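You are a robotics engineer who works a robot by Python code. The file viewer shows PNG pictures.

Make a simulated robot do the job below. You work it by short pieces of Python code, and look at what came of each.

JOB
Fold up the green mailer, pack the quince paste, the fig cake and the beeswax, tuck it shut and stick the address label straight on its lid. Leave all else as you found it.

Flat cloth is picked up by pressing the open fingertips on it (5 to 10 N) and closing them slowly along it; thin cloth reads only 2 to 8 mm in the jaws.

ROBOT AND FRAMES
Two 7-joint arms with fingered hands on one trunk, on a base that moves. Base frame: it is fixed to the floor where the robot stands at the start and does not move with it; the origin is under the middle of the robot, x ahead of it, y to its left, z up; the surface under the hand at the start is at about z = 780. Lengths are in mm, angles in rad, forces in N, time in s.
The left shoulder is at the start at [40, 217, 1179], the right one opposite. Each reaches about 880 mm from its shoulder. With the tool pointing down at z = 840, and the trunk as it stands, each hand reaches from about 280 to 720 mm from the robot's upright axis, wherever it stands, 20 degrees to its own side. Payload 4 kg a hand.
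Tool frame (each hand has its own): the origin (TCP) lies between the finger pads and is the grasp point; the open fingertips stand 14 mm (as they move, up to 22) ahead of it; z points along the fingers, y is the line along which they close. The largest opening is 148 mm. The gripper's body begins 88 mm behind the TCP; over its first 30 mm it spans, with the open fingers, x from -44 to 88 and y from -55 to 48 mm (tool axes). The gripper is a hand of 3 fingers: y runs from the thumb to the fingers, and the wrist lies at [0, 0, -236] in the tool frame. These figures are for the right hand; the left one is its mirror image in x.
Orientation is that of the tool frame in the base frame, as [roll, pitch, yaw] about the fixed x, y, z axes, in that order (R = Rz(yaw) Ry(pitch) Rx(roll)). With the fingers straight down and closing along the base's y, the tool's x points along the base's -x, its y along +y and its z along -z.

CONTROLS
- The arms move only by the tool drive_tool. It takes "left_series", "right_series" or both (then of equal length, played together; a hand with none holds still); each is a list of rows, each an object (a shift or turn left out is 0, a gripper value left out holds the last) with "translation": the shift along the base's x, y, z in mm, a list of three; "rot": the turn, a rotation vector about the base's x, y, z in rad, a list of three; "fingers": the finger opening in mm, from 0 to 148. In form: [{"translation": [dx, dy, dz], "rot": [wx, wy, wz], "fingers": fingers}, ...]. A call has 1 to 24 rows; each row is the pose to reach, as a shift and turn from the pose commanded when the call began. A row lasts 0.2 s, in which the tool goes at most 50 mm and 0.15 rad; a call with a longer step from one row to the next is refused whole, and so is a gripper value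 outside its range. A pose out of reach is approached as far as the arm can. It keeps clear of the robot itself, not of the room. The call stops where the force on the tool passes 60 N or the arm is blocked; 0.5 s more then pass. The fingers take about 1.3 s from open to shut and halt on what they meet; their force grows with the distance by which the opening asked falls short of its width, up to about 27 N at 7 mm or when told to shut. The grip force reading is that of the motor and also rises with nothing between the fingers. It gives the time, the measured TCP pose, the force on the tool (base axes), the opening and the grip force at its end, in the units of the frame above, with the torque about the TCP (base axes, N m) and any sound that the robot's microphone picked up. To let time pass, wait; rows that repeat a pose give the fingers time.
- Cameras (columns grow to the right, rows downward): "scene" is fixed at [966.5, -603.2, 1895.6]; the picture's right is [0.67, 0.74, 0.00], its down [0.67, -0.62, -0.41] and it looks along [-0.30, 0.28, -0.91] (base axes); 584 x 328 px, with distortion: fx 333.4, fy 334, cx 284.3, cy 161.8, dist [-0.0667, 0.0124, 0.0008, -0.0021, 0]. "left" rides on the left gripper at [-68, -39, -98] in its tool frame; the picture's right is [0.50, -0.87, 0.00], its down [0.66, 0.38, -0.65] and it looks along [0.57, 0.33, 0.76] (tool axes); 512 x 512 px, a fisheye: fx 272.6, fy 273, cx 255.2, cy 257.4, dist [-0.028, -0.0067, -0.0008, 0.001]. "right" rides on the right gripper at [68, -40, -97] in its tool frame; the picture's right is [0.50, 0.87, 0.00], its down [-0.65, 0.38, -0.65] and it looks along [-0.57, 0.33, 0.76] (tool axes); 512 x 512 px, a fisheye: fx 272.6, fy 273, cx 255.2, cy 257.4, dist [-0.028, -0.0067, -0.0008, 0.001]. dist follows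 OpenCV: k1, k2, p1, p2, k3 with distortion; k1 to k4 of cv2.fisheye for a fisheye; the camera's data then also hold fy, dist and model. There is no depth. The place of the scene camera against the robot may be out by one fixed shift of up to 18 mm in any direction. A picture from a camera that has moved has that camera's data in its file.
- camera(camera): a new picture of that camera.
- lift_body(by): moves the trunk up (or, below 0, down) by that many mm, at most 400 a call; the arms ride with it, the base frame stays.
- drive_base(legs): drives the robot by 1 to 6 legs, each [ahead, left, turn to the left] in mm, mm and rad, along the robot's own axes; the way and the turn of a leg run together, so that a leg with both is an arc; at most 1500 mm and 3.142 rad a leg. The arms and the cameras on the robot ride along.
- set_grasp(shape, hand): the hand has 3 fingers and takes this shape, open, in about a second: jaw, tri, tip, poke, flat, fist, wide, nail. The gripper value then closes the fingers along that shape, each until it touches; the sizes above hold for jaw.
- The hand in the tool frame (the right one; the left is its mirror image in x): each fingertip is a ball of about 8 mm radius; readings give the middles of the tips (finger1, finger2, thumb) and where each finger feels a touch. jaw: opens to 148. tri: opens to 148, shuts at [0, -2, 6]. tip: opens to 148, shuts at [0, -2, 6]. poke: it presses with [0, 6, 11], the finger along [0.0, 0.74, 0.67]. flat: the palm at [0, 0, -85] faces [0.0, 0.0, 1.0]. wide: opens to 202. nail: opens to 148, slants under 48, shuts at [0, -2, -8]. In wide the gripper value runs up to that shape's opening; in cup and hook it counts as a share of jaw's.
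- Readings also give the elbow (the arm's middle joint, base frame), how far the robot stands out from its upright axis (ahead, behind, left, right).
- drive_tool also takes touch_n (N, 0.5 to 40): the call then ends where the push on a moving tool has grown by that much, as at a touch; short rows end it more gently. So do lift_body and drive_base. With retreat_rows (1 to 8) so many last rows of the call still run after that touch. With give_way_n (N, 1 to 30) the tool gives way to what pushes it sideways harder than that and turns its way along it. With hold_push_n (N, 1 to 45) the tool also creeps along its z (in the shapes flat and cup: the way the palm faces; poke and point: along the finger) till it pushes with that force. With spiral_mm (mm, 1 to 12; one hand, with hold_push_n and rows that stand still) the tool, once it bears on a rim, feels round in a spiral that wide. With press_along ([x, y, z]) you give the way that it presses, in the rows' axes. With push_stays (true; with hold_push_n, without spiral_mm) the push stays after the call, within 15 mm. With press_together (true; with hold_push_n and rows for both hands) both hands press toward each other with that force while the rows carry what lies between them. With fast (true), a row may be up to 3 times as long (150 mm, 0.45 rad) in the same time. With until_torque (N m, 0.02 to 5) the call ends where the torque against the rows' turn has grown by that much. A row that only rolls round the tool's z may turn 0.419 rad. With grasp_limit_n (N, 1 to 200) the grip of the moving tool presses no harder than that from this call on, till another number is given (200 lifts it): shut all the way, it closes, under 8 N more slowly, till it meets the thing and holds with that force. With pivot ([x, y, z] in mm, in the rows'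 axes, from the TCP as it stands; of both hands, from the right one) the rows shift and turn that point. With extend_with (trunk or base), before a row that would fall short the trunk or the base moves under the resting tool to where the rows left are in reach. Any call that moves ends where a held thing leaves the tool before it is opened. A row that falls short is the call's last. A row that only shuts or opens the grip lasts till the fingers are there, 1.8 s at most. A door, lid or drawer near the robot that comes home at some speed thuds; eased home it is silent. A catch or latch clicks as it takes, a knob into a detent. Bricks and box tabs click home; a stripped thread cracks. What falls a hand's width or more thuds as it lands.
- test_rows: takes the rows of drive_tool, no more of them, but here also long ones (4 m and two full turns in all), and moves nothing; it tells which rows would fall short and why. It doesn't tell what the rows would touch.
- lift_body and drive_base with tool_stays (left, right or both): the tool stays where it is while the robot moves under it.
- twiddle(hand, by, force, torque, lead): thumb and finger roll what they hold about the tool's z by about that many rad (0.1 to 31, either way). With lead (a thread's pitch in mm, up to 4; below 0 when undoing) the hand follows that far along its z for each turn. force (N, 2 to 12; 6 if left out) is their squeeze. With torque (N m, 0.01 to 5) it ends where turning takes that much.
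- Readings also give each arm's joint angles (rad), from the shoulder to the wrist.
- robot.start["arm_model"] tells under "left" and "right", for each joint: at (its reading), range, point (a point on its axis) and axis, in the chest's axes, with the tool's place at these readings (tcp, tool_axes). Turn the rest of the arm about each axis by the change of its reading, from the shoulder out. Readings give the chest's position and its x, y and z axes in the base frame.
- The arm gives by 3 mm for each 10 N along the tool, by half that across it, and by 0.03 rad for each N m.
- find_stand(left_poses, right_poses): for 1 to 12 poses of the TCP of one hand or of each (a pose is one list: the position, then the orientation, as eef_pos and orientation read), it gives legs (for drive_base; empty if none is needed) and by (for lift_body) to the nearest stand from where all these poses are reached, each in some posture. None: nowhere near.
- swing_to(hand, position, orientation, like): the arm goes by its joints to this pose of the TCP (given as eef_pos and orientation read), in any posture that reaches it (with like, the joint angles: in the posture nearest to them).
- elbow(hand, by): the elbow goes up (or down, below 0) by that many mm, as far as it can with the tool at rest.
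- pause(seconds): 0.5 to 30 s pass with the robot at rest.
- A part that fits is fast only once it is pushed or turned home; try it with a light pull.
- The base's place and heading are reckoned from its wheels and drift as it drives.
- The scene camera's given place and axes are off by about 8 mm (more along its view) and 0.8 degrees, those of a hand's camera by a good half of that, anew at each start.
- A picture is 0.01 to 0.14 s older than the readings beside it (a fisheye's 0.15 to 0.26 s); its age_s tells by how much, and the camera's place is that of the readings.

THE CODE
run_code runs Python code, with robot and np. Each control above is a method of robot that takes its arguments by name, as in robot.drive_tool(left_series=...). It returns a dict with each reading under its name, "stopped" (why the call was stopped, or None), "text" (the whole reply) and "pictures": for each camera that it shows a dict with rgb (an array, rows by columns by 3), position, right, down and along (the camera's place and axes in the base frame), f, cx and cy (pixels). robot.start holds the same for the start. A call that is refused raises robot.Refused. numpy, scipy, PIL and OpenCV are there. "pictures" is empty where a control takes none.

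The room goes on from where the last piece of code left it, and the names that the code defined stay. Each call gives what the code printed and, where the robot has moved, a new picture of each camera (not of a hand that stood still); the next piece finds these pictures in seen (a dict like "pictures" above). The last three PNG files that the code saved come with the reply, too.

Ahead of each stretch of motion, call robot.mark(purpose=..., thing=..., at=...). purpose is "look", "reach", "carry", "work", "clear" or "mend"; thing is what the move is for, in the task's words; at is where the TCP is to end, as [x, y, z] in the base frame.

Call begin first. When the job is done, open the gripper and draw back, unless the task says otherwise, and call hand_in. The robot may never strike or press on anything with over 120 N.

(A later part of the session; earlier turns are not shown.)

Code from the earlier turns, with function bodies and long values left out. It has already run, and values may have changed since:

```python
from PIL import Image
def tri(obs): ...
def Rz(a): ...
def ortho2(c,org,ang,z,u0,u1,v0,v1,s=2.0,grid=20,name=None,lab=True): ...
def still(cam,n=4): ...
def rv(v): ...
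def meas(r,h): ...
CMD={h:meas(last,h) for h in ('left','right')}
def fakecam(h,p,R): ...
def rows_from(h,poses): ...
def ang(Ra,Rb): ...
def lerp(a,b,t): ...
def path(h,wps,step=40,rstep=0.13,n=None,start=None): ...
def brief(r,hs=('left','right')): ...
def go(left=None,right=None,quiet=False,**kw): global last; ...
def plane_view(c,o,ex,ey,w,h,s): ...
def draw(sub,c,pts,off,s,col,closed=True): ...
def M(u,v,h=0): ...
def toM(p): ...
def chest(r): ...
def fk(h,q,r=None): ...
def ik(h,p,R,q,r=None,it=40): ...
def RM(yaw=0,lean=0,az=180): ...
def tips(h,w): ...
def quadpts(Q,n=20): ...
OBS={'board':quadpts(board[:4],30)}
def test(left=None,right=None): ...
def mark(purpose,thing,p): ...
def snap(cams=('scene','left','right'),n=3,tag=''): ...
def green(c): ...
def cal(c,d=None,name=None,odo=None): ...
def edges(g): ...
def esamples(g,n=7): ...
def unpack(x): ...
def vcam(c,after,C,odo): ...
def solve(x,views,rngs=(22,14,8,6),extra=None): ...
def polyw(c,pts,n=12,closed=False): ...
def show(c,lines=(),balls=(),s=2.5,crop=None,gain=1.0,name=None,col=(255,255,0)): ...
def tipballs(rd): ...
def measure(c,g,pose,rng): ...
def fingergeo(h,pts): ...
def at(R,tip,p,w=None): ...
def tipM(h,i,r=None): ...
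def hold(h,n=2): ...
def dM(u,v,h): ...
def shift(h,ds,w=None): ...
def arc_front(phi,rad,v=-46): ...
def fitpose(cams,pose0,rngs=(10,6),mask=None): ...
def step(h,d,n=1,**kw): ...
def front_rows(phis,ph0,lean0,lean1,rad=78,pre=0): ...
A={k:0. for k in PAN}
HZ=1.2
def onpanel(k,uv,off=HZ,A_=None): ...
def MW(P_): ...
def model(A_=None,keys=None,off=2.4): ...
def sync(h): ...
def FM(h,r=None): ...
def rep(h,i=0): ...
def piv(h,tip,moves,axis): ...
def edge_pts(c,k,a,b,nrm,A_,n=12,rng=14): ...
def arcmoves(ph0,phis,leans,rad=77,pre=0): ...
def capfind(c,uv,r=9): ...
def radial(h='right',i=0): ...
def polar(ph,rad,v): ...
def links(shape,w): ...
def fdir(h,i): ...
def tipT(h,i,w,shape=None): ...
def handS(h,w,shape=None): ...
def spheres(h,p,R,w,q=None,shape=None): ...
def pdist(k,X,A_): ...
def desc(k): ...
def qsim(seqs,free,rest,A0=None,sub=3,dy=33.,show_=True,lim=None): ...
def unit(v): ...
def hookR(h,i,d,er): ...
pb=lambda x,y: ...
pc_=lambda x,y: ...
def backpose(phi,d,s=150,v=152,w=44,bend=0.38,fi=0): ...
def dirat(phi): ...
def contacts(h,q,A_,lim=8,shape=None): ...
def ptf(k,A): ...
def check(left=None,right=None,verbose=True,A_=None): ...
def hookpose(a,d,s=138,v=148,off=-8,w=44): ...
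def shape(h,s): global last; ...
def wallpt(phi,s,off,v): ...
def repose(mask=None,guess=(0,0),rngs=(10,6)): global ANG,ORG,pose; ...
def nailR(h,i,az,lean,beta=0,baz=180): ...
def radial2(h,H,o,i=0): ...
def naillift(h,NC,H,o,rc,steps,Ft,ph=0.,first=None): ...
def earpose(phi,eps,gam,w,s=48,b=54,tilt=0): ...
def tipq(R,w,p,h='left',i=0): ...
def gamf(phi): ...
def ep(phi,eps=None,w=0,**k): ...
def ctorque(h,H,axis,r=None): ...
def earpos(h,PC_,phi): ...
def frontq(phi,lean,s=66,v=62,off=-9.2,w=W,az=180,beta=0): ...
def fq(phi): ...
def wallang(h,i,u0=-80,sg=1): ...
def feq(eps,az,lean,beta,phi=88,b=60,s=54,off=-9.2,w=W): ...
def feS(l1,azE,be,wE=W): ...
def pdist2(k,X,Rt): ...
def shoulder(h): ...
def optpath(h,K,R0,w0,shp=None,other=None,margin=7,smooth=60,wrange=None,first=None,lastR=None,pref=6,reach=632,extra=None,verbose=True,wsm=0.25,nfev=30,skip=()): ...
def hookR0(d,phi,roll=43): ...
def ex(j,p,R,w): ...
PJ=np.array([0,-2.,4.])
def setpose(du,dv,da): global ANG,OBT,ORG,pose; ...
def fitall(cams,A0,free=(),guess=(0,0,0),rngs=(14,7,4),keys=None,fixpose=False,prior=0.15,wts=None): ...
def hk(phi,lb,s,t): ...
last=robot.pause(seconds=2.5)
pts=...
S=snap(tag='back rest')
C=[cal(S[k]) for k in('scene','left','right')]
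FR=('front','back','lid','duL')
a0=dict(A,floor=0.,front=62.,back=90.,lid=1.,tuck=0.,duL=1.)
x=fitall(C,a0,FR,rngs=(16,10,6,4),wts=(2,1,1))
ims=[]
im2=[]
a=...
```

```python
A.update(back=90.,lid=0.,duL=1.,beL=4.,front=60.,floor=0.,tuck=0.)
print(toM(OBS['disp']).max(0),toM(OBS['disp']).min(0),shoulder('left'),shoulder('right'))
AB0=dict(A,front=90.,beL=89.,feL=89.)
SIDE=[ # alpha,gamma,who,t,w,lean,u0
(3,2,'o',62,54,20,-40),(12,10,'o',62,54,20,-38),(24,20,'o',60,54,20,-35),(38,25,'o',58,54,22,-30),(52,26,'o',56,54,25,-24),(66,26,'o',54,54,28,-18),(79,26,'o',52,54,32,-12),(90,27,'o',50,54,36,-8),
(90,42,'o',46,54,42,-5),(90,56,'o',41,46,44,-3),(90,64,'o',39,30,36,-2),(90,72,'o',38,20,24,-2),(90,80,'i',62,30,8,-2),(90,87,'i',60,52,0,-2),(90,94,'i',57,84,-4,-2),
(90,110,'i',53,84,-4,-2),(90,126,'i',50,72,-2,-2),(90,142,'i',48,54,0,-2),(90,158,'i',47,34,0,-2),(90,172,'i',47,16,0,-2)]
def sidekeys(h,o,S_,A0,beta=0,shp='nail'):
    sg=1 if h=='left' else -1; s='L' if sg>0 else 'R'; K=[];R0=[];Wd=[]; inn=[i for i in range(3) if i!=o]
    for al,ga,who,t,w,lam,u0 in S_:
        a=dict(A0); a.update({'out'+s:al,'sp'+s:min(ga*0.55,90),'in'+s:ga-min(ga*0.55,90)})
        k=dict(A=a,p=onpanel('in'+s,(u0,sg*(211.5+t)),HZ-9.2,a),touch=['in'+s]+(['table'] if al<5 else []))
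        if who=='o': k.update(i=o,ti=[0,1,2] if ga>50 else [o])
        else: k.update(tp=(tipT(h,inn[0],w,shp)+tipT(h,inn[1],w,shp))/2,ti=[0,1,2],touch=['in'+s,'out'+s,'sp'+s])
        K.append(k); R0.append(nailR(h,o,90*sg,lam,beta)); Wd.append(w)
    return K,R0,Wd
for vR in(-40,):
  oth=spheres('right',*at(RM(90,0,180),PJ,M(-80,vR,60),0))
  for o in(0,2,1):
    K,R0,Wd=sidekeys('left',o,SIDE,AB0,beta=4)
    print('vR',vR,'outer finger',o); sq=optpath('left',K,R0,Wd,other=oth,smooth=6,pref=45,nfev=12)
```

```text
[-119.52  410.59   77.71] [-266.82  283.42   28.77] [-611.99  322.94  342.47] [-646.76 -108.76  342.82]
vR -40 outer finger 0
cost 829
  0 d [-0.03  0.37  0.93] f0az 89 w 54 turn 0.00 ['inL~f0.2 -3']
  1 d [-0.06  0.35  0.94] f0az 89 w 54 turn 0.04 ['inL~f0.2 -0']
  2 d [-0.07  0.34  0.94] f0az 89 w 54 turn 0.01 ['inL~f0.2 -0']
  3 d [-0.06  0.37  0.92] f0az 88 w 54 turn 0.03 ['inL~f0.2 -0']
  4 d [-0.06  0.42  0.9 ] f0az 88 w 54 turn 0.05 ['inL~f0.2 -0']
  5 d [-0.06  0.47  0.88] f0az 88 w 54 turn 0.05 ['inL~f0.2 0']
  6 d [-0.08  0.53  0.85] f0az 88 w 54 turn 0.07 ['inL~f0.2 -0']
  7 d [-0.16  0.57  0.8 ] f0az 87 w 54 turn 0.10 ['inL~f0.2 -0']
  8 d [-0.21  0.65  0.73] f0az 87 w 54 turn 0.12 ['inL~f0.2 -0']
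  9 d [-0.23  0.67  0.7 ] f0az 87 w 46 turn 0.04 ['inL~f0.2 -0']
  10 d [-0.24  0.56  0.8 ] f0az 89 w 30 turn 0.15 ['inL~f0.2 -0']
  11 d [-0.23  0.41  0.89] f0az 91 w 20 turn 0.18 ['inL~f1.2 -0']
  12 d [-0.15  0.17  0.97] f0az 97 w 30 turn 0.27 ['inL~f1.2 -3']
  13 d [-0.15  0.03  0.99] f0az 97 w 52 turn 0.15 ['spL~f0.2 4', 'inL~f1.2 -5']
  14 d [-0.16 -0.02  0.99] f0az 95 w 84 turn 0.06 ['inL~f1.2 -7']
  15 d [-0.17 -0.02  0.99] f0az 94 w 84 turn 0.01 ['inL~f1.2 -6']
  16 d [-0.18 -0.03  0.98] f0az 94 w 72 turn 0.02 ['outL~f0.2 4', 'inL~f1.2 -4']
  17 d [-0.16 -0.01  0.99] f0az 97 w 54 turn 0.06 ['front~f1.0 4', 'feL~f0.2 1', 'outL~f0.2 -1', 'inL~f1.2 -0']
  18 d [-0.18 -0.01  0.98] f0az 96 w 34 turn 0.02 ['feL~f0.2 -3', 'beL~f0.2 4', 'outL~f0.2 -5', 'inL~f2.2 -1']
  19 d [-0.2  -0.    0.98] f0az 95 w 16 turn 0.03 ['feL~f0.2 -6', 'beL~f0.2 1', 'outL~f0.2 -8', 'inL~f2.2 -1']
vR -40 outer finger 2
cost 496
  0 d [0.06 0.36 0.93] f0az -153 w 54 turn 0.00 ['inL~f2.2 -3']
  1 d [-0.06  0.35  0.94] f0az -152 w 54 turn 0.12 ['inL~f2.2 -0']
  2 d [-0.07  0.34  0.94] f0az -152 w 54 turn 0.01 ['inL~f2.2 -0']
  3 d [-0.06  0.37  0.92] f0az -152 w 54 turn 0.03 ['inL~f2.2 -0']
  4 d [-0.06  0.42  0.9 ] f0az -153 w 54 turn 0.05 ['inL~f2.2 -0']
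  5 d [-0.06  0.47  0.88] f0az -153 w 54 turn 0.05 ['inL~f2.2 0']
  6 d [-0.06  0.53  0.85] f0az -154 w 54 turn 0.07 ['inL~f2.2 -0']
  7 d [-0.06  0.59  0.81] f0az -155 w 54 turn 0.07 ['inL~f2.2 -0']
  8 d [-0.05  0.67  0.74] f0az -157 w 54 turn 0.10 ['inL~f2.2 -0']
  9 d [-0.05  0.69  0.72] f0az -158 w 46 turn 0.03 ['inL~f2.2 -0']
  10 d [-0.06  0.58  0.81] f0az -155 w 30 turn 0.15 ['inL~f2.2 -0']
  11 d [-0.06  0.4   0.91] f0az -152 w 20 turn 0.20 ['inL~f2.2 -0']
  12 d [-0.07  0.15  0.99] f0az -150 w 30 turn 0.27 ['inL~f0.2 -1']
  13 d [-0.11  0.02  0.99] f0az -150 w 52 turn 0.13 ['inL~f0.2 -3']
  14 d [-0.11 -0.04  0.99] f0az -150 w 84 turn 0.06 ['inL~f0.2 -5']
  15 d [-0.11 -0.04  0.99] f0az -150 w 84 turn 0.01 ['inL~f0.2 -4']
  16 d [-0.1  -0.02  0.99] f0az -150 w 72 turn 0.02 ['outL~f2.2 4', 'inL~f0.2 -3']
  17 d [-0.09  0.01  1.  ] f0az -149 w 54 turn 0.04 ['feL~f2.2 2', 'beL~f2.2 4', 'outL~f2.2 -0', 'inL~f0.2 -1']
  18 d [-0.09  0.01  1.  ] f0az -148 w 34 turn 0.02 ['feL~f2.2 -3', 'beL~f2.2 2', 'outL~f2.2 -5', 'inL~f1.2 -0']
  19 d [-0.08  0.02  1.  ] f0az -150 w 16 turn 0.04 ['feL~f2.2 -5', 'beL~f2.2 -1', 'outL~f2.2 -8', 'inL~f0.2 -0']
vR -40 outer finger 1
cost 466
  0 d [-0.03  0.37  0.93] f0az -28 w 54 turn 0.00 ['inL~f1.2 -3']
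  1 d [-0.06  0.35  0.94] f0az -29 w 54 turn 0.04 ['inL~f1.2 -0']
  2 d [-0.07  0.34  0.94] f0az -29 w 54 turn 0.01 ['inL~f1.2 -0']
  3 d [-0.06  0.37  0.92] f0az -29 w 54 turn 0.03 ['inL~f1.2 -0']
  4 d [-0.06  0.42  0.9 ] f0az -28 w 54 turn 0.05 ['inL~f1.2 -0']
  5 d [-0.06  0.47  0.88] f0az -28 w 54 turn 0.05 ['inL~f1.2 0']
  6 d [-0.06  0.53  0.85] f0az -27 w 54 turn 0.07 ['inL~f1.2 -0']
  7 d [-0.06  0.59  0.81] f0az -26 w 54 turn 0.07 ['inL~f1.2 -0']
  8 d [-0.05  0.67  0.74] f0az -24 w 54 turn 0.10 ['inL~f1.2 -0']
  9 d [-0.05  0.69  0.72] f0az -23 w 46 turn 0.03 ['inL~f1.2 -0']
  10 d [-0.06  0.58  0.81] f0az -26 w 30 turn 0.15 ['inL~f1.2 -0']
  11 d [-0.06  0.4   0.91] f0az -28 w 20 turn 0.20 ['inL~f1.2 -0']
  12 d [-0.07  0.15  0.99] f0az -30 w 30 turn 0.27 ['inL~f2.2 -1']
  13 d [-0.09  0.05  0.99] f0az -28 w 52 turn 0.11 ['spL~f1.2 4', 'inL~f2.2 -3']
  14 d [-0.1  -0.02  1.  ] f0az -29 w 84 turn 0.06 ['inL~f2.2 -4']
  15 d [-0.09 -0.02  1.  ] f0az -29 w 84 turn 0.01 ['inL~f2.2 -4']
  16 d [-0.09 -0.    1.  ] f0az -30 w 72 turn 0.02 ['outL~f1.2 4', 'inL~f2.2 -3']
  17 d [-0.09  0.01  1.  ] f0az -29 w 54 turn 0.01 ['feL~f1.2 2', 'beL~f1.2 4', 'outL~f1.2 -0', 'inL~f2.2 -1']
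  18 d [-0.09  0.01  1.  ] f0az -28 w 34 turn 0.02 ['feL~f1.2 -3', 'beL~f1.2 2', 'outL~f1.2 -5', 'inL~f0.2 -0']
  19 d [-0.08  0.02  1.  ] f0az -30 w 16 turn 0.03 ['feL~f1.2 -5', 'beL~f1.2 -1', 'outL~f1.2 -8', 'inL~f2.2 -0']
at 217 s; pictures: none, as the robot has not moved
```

```python
sync('right'); pR,RR=CMD['right']; Xp=toM(pR+RR@PJ); print(Xp)
Rr2=RM(90,25,180); qn=at(Rr2,PJ,MW(onpanel('front',(-80-60,-42),HZ,dict(A,front=65.))),0)
nrm=dM(0.9,0,0.42)
rowsR=[(pR+nrm*1+[0,0,1.5],RR,18),(pR+nrm*1+[0,0,2],RR,36)]; rowsR+=path('right',[(qn[0]-nrm*3,Rr2,38)],start=rowsR[-1],n=4)
rowsR+=[(qn[0]-nrm*2,Rr2,20),(qn[0],Rr2,0),(qn[0],Rr2,0),(qn[0],Rr2,0),(qn[0],Rr2,0)]
# left: where the ear fold starts once the box has come 28 mm nearer
K=[];R0=[]
for e in np.r_[4,14:121:10.6]:
    t=e/120; a=dict(A,front=90.,beL=e,back=90.3); b=np.interp(e,[0,30,60,120],[65,65,56,52]); s=np.interp(e,[0,30,60,120],[24,26,38,46])
    K.append(dict(A=a,p=onpanel('beL',(80+s,123+b),HZ-(14 if e==4 else 9.2),a),i=0,touch=['beL'])); R0.append(rv(dM(0,-1,0)*0.4)@rv(dM(-1,0,0)*0.3)@nailR('left',0,35+55*t,0))
oth=spheres('right',*at(RM(90,0,180),PJ,M(-80,-42,60),0))
seqBE=optpath('left',K,R0,48,wrange=(24,60),other=oth,reach=655); KBE=K
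qw=(seqBE[0][0]+dM(-28,45,30),seqBE[0][1],seqBE[0][2]); pL,RL=CMD['left']
rowsL=path('left',[(pL+dM(-4,46,-8),RL,56),qw],step=28)
check(left=rowsL,right=rowsR,A_=dict(A,front=65.)); print([contacts('left',q,A,8) for q in rowsL]); print([contacts('right',q,dict(A,front=65.),8) for q in rowsR])
```

```text
[-111.23   34.24   53.33]
cost 254
  0 d [-0.27  0.66  0.7 ] f0az 36 w 60 turn 0.00 ['beL~f0.2 5']
  1 d [-0.31  0.64  0.7 ] f0az 40 w 60 turn 0.06 ['beL~f0.2 0']
  2 d [-0.35  0.61  0.71] f0az 43 w 60 turn 0.05 ['beL~f0.2 -0']
  3 d [-0.4   0.56  0.72] f0az 45 w 60 turn 0.07 ['beL~f0.2 -0']
  4 d [-0.44  0.47  0.77] f0az 48 w 58 turn 0.12 ['beL~f0.2 -0']
  5 d [-0.47  0.33  0.82] f0az 52 w 45 turn 0.15 ['beL~f0.2 -0', 'outL~f1.1 4']
  6 d [-0.5   0.15  0.85] f0az 58 w 24 turn 0.18 ['feL~f1.2 4', 'beL~f0.2 0']
  7 d [-0.47 -0.01  0.88] f0az 71 w 50 turn 0.25 ['beL~f0.2 -0']
  8 d [-0.46 -0.05  0.89] f0az 77 w 57 turn 0.11 ['beL~f0.2 -0']
  9 d [-0.46 -0.03  0.89] f0az 80 w 57 turn 0.06 ['beL~f0.2 -0']
  10 d [-0.48  0.01  0.88] f0az 81 w 54 turn 0.05 ['beL~f0.2 -0']
  11 d [-0.5   0.04  0.87] f0az 81 w 51 turn 0.05 ['beL~f0.2 -0']
11 rows {'l -ik': (-0.1, 0), 'l table': (39, 5, 'f1.2'), 'l duL': (-1, 0, 'f2.2'), 'r -ik': (-0.1, 0), 'r table': (38, 3, 'f1.2'), 'r front': (-5, 7, 'f2.2'), 'hands': (171, 0, 'f1.1', 'f2.0'), 'l disp': (84, 5, 'f1.0')}
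  left [ 1.37  0.59 -1.57  1.02 -1.28  0.96 -1.41] elbow [-285.  476.  280.]
  right [ 1.93  0.32 -2.36  1.81 -2.16  0.91  1.35] elbow [-317. -231.  447.]
[['duL~f2.2 -1'], ['duL~f2.2 2'], [], [], [], []]
[['front~f2.2 -0'], [], [], [], [], [], ['front~f1.2 3'], ['front~f2.2 -5'], ['front~f2.2 -5'], ['front~f2.2 -5'], ['front~f2.2 -5']]
at 217 s; pictures: none, as the robot has not moved
```

```python
rowsL=path('left',[(pL+dM(-8,16,-2),RL,58),(pL+dM(-12,50,-12),RL,58),qw],step=22)
print([contacts('left',q,A,8) for q in rowsL])
mark('reach','green mailer: front wall (new grip, further right)',qn[0])
go(left=rowsL,right=rowsR,quiet=True); rep('right',2); print(last['right_fingertips'],last['right_grip_force'],last['right_width'])
if last['stopped'] is None:
    Ru=RM(90,-2,180); X0=toM(qn[0]+Rr2@PJ)
    rows=[at(RM(90,l,180),PJ,MW(np.array([X0[0],X0[1],1.2+60*np.cos(np.radians(l))+0.5])),0) for l in np.linspace(25,-2,8)[1:]]
    check(right=rows); mark('work','green mailer: front wall (stand it upright)',rows[-1][0])
    go(right=rows+rows[-1:],quiet=True); rep('right',2)
S=snap(tag='front upright'); C=[cal(S[k]) for k in('scene','left','right')]
a0=dict(A,front=89.)
x=fitall(C,a0,('front','floor'),guess=(-25,0,0),rngs=(16,10,6,4),wts=(2,1,1),keys=['floor','front','outL','inL','outR','inR','feR']); a=dict(a0); a.update(zip(('front','floor'),x[3:])); setpose(*x[:3]); A.update(a)
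show(C[1],model(a),tipballs(last),s=2,name='b.png',gain=1.3); show(C[2],model(a),tipballs(last),s=2,name='c.png',gain=1.4)
show(C[0],model(a),tipballs(last),s=5,crop=(230,100,430,270),name='a.png',gain=1.5)
```

```text
[['duL~f2.2 6'], ['duL~f2.2 8'], [], [], [], [], []]
None tip [-97.98 -42.62  57.39] [0.0, -10.7, 4.0] F [-0.1  -0.02  0.28] touch [None, None, [-0.3, -6.0, 3.9]] [array([-102.28,  -42.34,   55.49])] []
[[5.5, 2.7, 4.8], [-5.0, 2.2, 5.3], [0.0, -10.7, 4.0]] 27.1 4.8
7 rows {'r -ik': (-0.0, 0), 'r table': (46, 0, 'f0.2'), 'hands': (222, 6, 'f2.0', 'body-122')}
  right [ 1.82  0.26 -2.18  1.3  -1.52  1.37  0.4 ] elbow [-298. -206.  408.]
None tip [-95.59 -41.2   60.16] [0.0, -10.7, 4.0] F [ 0.03 -0.1  -0.1 ] touch [None, None, [0.2, -5.1, 5.1]] [array([-101.22,  -41.4 ,   59.24])] []
shift [-16.35  -1.7    0.23] {'front': 82.7, 'floor': 0.8} med 1.44 {'s:floor': 36, 's:front': 16, 's:outL': 17, 's:inL': 31, 's:outR': 3, 's:inR': 41, 's:feR': 17, 'l:floor': 29, 'l:front': 10, 'l:outL': 12, 'l:inL': 9, 'l:inR': 21, 'l:feR': 4, 'r:front': 25, 'r:inL': 17, 'r:outR': 4, 'r:feR': 3}
at 222 s; pictures: scene, right, left, b.png, c.png, a.png
```

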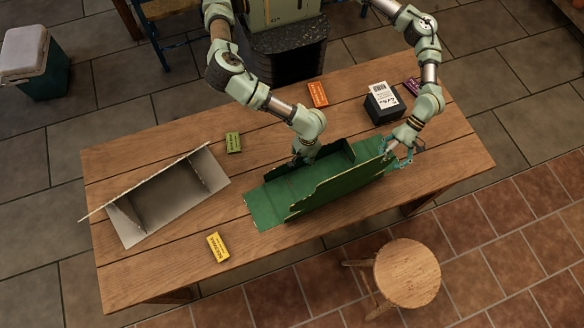

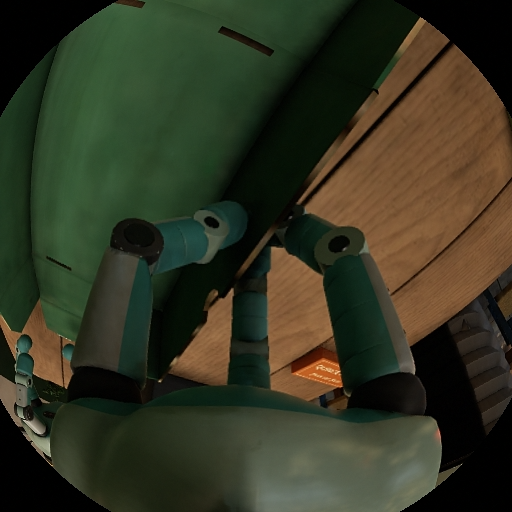

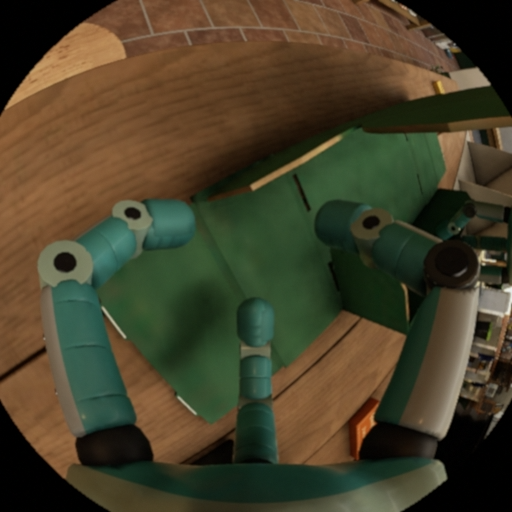

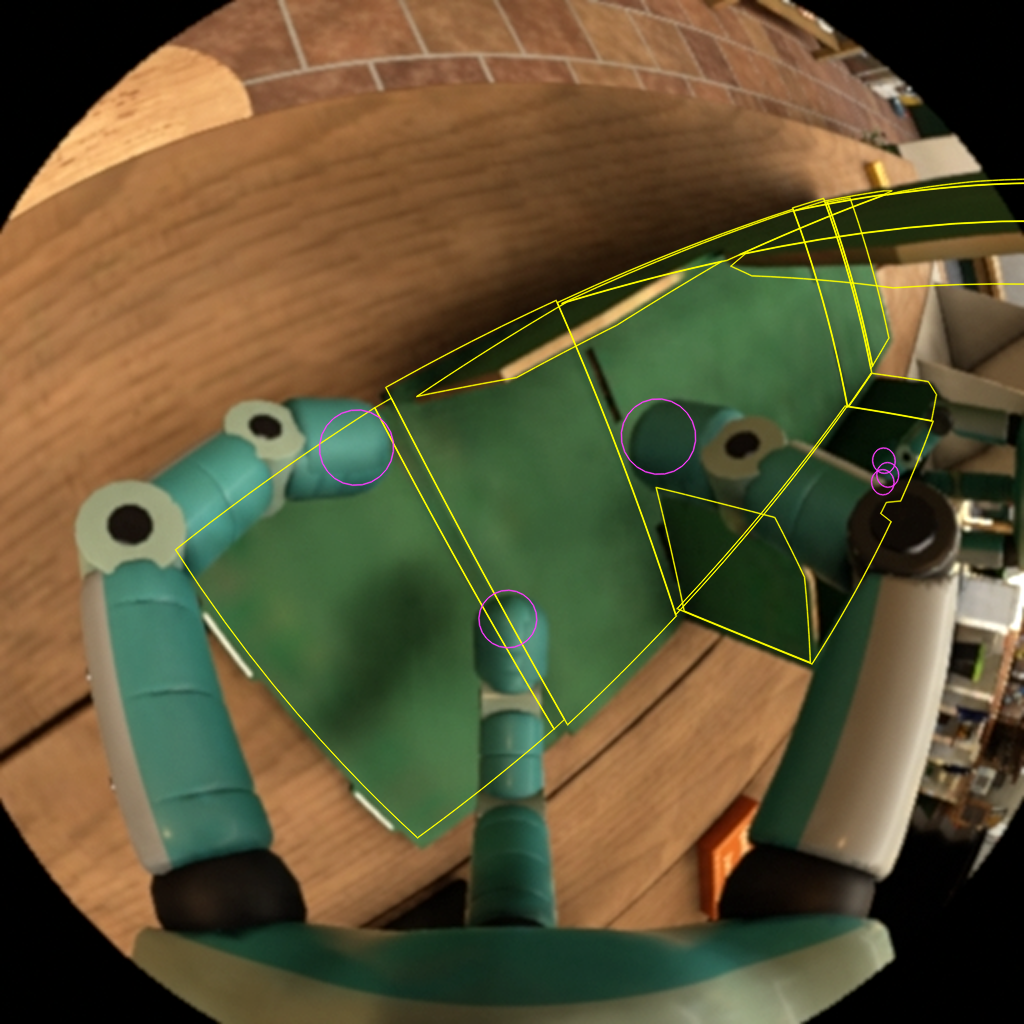

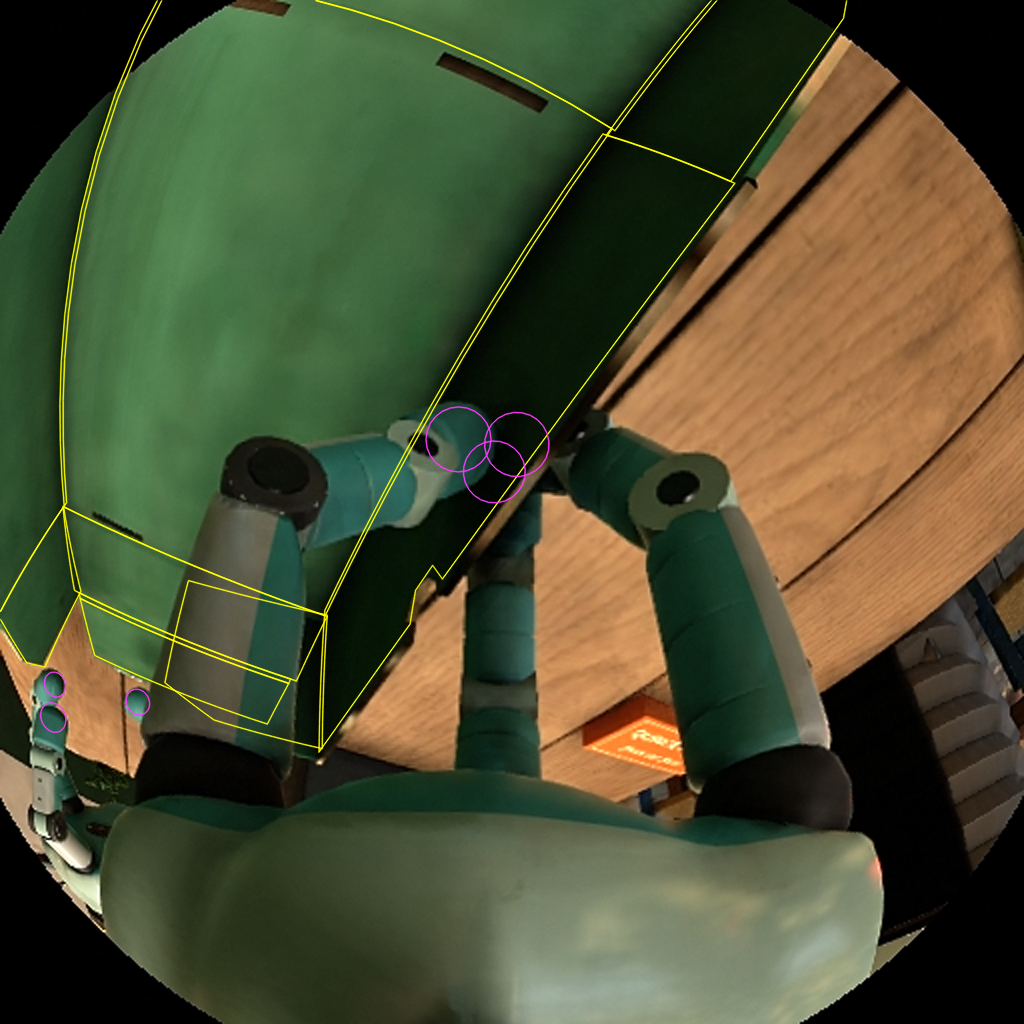

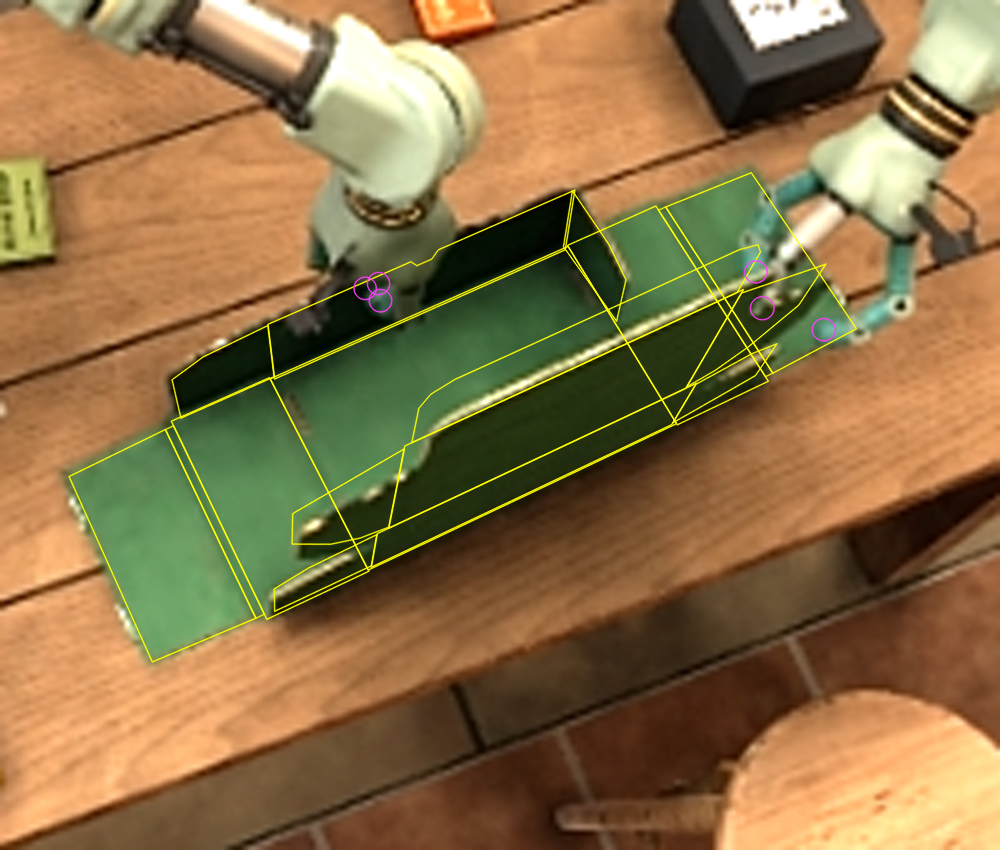

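```python
A['floor']=0.; sync('right')
mark('work','green mailer: hold it down by the front wall, upright',CMD['right'][0]+dM(10,0,0))
go(right=hold('right',4),hold_push_n=13,press_along=[0,0,-1],quiet=True); rep('right',2)
go(right=piv('right',PJ,[((2.5*k,0,0),0.7*k) for k in(1,2,3,4,4,4)],(0,1,0)),hold_push_n=14,push_stays=True,press_along=[0,0,-1],quiet=True); rep('right',2); print(last['right_fingertips'],toM(meas(last,'right')[0]))
S=snap(tag='front jam'); C=[cal(S[k]) for k in('scene','left','right')]
a0=dict(A,front=89.,back=88.5)
x=fitall(C,a0,('front',),rngs=(10,6,4),wts=(2,1,1),keys=['floor','front','outL','inL','outR','inR','feR']); a=dict(a0); a.update(zip(('front',),x[3:])); setpose(*x[:3]); A.update(a)
show(C[1],model(a),tipballs(last),s=2,name='b.png',gain=1.3); show(C[2],model(a),tipballs(last),s=2,name='c.png',gain=1.4)
show(C[0],model(a),tipballs(last),s=5,crop=(230,100,430,270),name='a.png',gain=1.5)
```

```text
None tip [-81.25 -38.36  55.76] [-0.3, -9.1, 4.7] F [-0.79 -0.65  9.08] touch [None, None, [-0.5, -4.0, 3.9]] [array([-86.33, -38.12,  56.69])] []
None tip [-73.22 -38.19  56.01] [-0.3, -9.1, 4.7] F [-4.66 -1.34 14.73] touch [None, None, [-0.4, -4.7, 4.0]] [array([-77.55, -38.06,  57.05])] []
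[[5.2, 4.6, 5.4], [-4.5, 4.1, 4.4], [-0.3, -9.1, 4.7]] [-81.93 -38.41  61.4 ]
shift [-0.83  0.27  0.14] {'front': 92.7} med 1.10 {'s:floor': 37, 's:front': 14, 's:outL': 18, 's:inL': 29, 's:outR': 4, 's:inR': 41, 's:feR': 17, 'l:floor': 31, 'l:front': 13, 'l:outL': 23, 'l:inL': 18, 'l:outR': 2, 'l:inR': 25, 'r:front': 22, 'r:inL': 13, 'r:outR': 4, 'r:feR': 6}
at 225 s; pictures: scene, right, b.png, c.png, a.png
```

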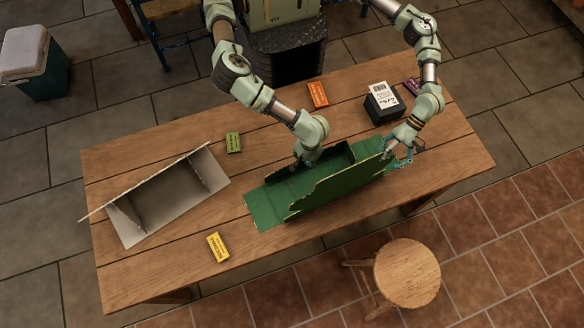

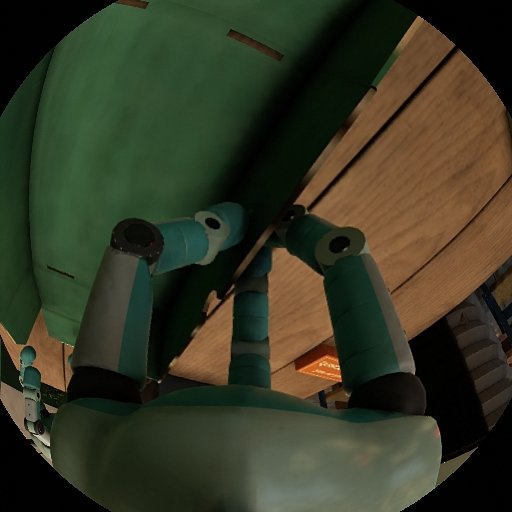

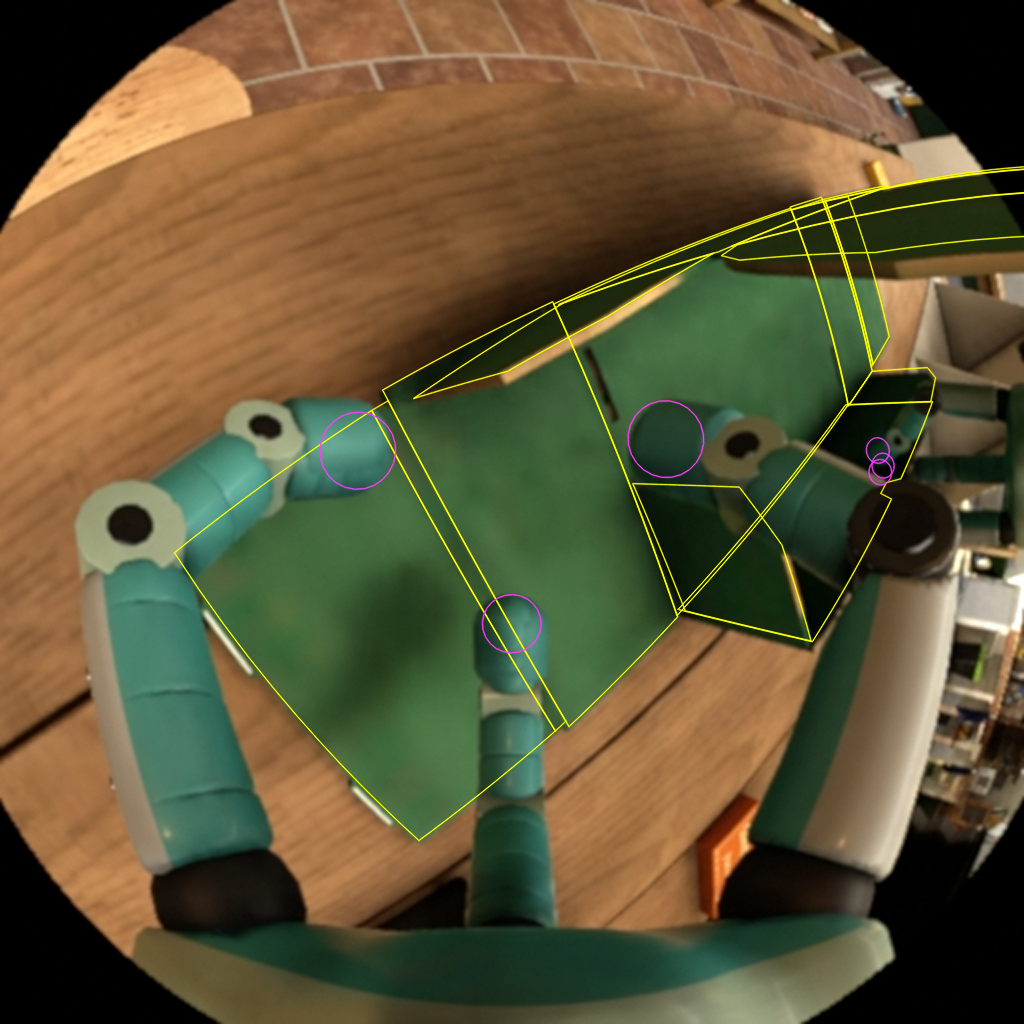

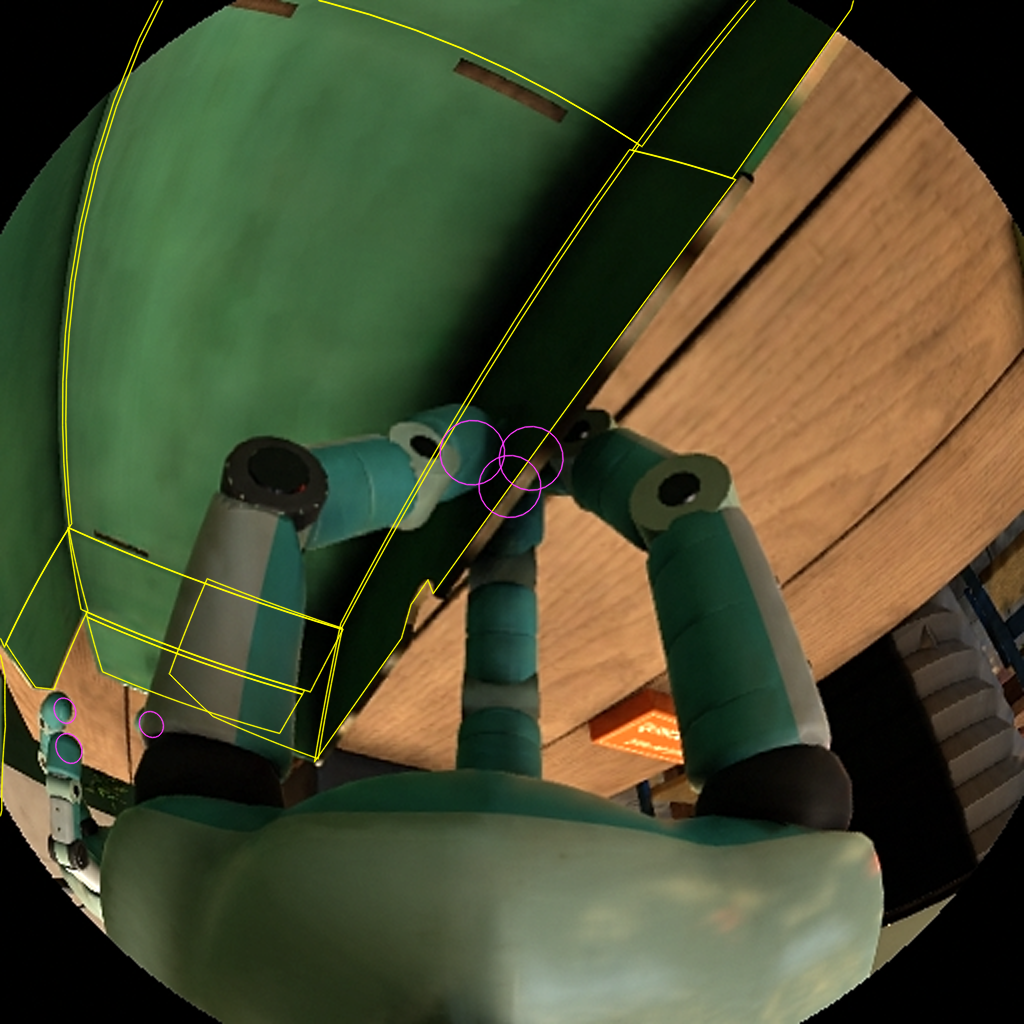

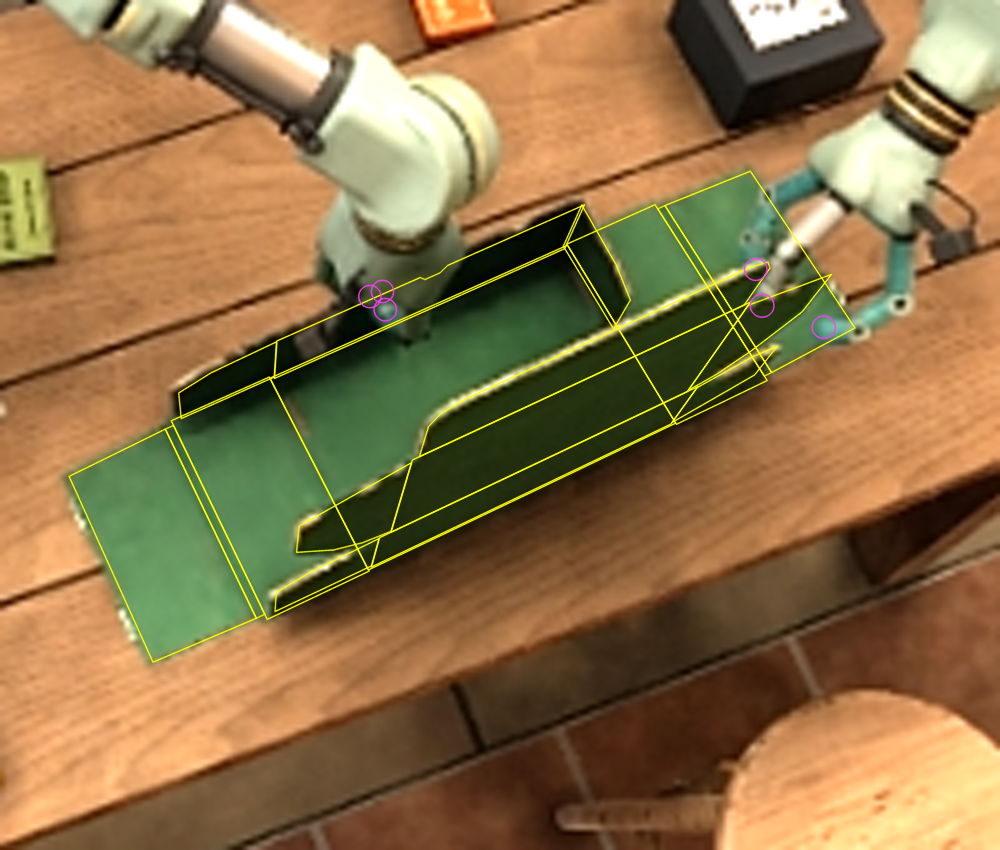

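```python
A.update(front=90.5,back=88.7,beL=4.,feL=88.)
K=[];R0=[]
for e in np.r_[4,14:121:10.6]:
    t=e/120; a=dict(A,beL=e,back=88.7 if e<10 else 90.3); b=np.interp(e,[0,30,60,120],[65,65,62,58]); s=np.interp(e,[0,22,45,65,120],[24,26,46,56,56])
    K.append(dict(A=a,p=onpanel('beL',(80+s,123+b),HZ-(15 if e==4 else 9.2),a),i=0,touch=['beL'],margin=8)); R0.append(rv(dM(0,-1,0)*0.3)@rv(dM(-1,0,0)*(0.7-0.15*t))@nailR('left',0,35+50*t,0))
seqBE=optpath('left',K,R0,56,wrange=(40,66),reach=630,smooth=80,wsm=0.6); KBE=K; check(left=seqBE,A_=[k['A'] for k in K])
pre=path('left',[(seqBE[0][0]+dM(0,26,8),seqBE[0][1],seqBE[0][2]),seqBE[0]],step=18); print([contacts('left',q,A,8) for q in pre])
```

```text
cost 106
  0 d [-0.16  0.75  0.65] f0az 32 w 66 turn 0.00 []
  1 d [-0.14  0.76  0.64] f0az 34 w 65 turn 0.08 ['beL~f0.2 0']
  2 d [-0.11  0.77  0.63] f0az 37 w 65 turn 0.09 ['beL~f0.2 0']
  3 d [-0.09  0.78  0.62] f0az 40 w 65 turn 0.09 ['beL~f0.2 0']
  4 d [-0.08  0.8   0.6 ] f0az 43 w 65 turn 0.09 ['beL~f0.2 0']
  5 d [-0.08  0.82  0.57] f0az 47 w 66 turn 0.09 ['beL~f0.2 0']
  6 d [-0.09  0.83  0.55] f0az 51 w 66 turn 0.08 ['beL~f0.2 0']
  7 d [-0.14  0.83  0.53] f0az 54 w 66 turn 0.07 ['beL~f0.2 0']
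  8 d [-0.21  0.83  0.52] f0az 57 w 66 turn 0.07 ['beL~f0.2 -0']
  9 d [-0.28  0.82  0.51] f0az 58 w 66 turn 0.07 ['beL~f0.2 0']
  10 d [-0.34  0.8   0.49] f0az 59 w 66 turn 0.07 ['beL~f0.2 0']
  11 d [-0.4   0.78  0.47] f0az 60 w 66 turn 0.06 ['beL~f0.2 0']
12 rows {'l -ik': (-0.3, 10), 'l disp': (74, 11, 'body-236'), 'l table': (16, 0, 'f1.2'), 'l beL': (0, 1, 'f0.2'), 'l duL': (9, 0, 'f2.1'), 'hands': (70, 11, 'f1.1', 'f1.0'), 'l feL': (6, 6, 'f1.2')}
  left [ 1.4   0.55 -1.74  1.42 -1.29  0.28 -0.16] elbow [-259.  467.  276.]
[[], ['beL~f2.2 6'], ['beL~f0.2 6']]
at 225 s; pictures: none, as the robot has not moved
```

```python
mark('work','green mailer: back left ear',seqBE[-1][0])
go(left=pre+seqBE[1:5],quiet=True); rep('left',0)
if np.linalg.norm(FM('left'))<6 and last['stopped'] is None:
    go(left=seqBE[5:],quiet=True); rep('left',0); last=robot.pause(seconds=3); rep('left',0); rep('right',2)
S=snap(tag='beL over'); C=[cal(S[k]) for k in('scene','left','right')]
a=dict(A,beL=118.,back=90.)
show(C[1],model(a),tipballs(last),s=2,name='b.png',gain=1.3); show(C[2],model(a),tipballs(last),s=2,name='c.png',gain=1.4)
show(C[0],model(a),tipballs(last),s=5,crop=(230,100,430,270),name='a.png',gain=1.5)
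```

```text
None tip [ 41.52 174.59  48.36] [-35.6, 19.8, 1.9] F [0.08 1.17 0.2 ] touch [[-29.6, 19.6, 6.6], None, None] [array([ 36.58, 168.84,  47.51])] []
None tip [ 23.14 104.58  56.48] [-36.4, 21.3, 2.3] F [ 0.18  0.47 -0.3 ] touch [[-37.2, 17.0, 11.8], None, None] [array([29.93, 96.75, 55.08])] []
None tip [ 23.27 103.32  57.85] [-35.4, 20.1, 2.6] F [-0.14  0.63 -0.06] touch [[-37.7, 14.7, 11.3], None, None] [array([31.45, 96.77, 57.18])] []
None tip [-72.27 -38.33  56.01] [-0.3, -9.1, 4.7] F [-4.89 -0.72 13.58] touch [None, None, [-0.1, -3.3, 3.7]] [array([-77.97, -38.47,  57.46])] []
at 232 s; pictures: scene, left, b.png, c.png, a.png
```

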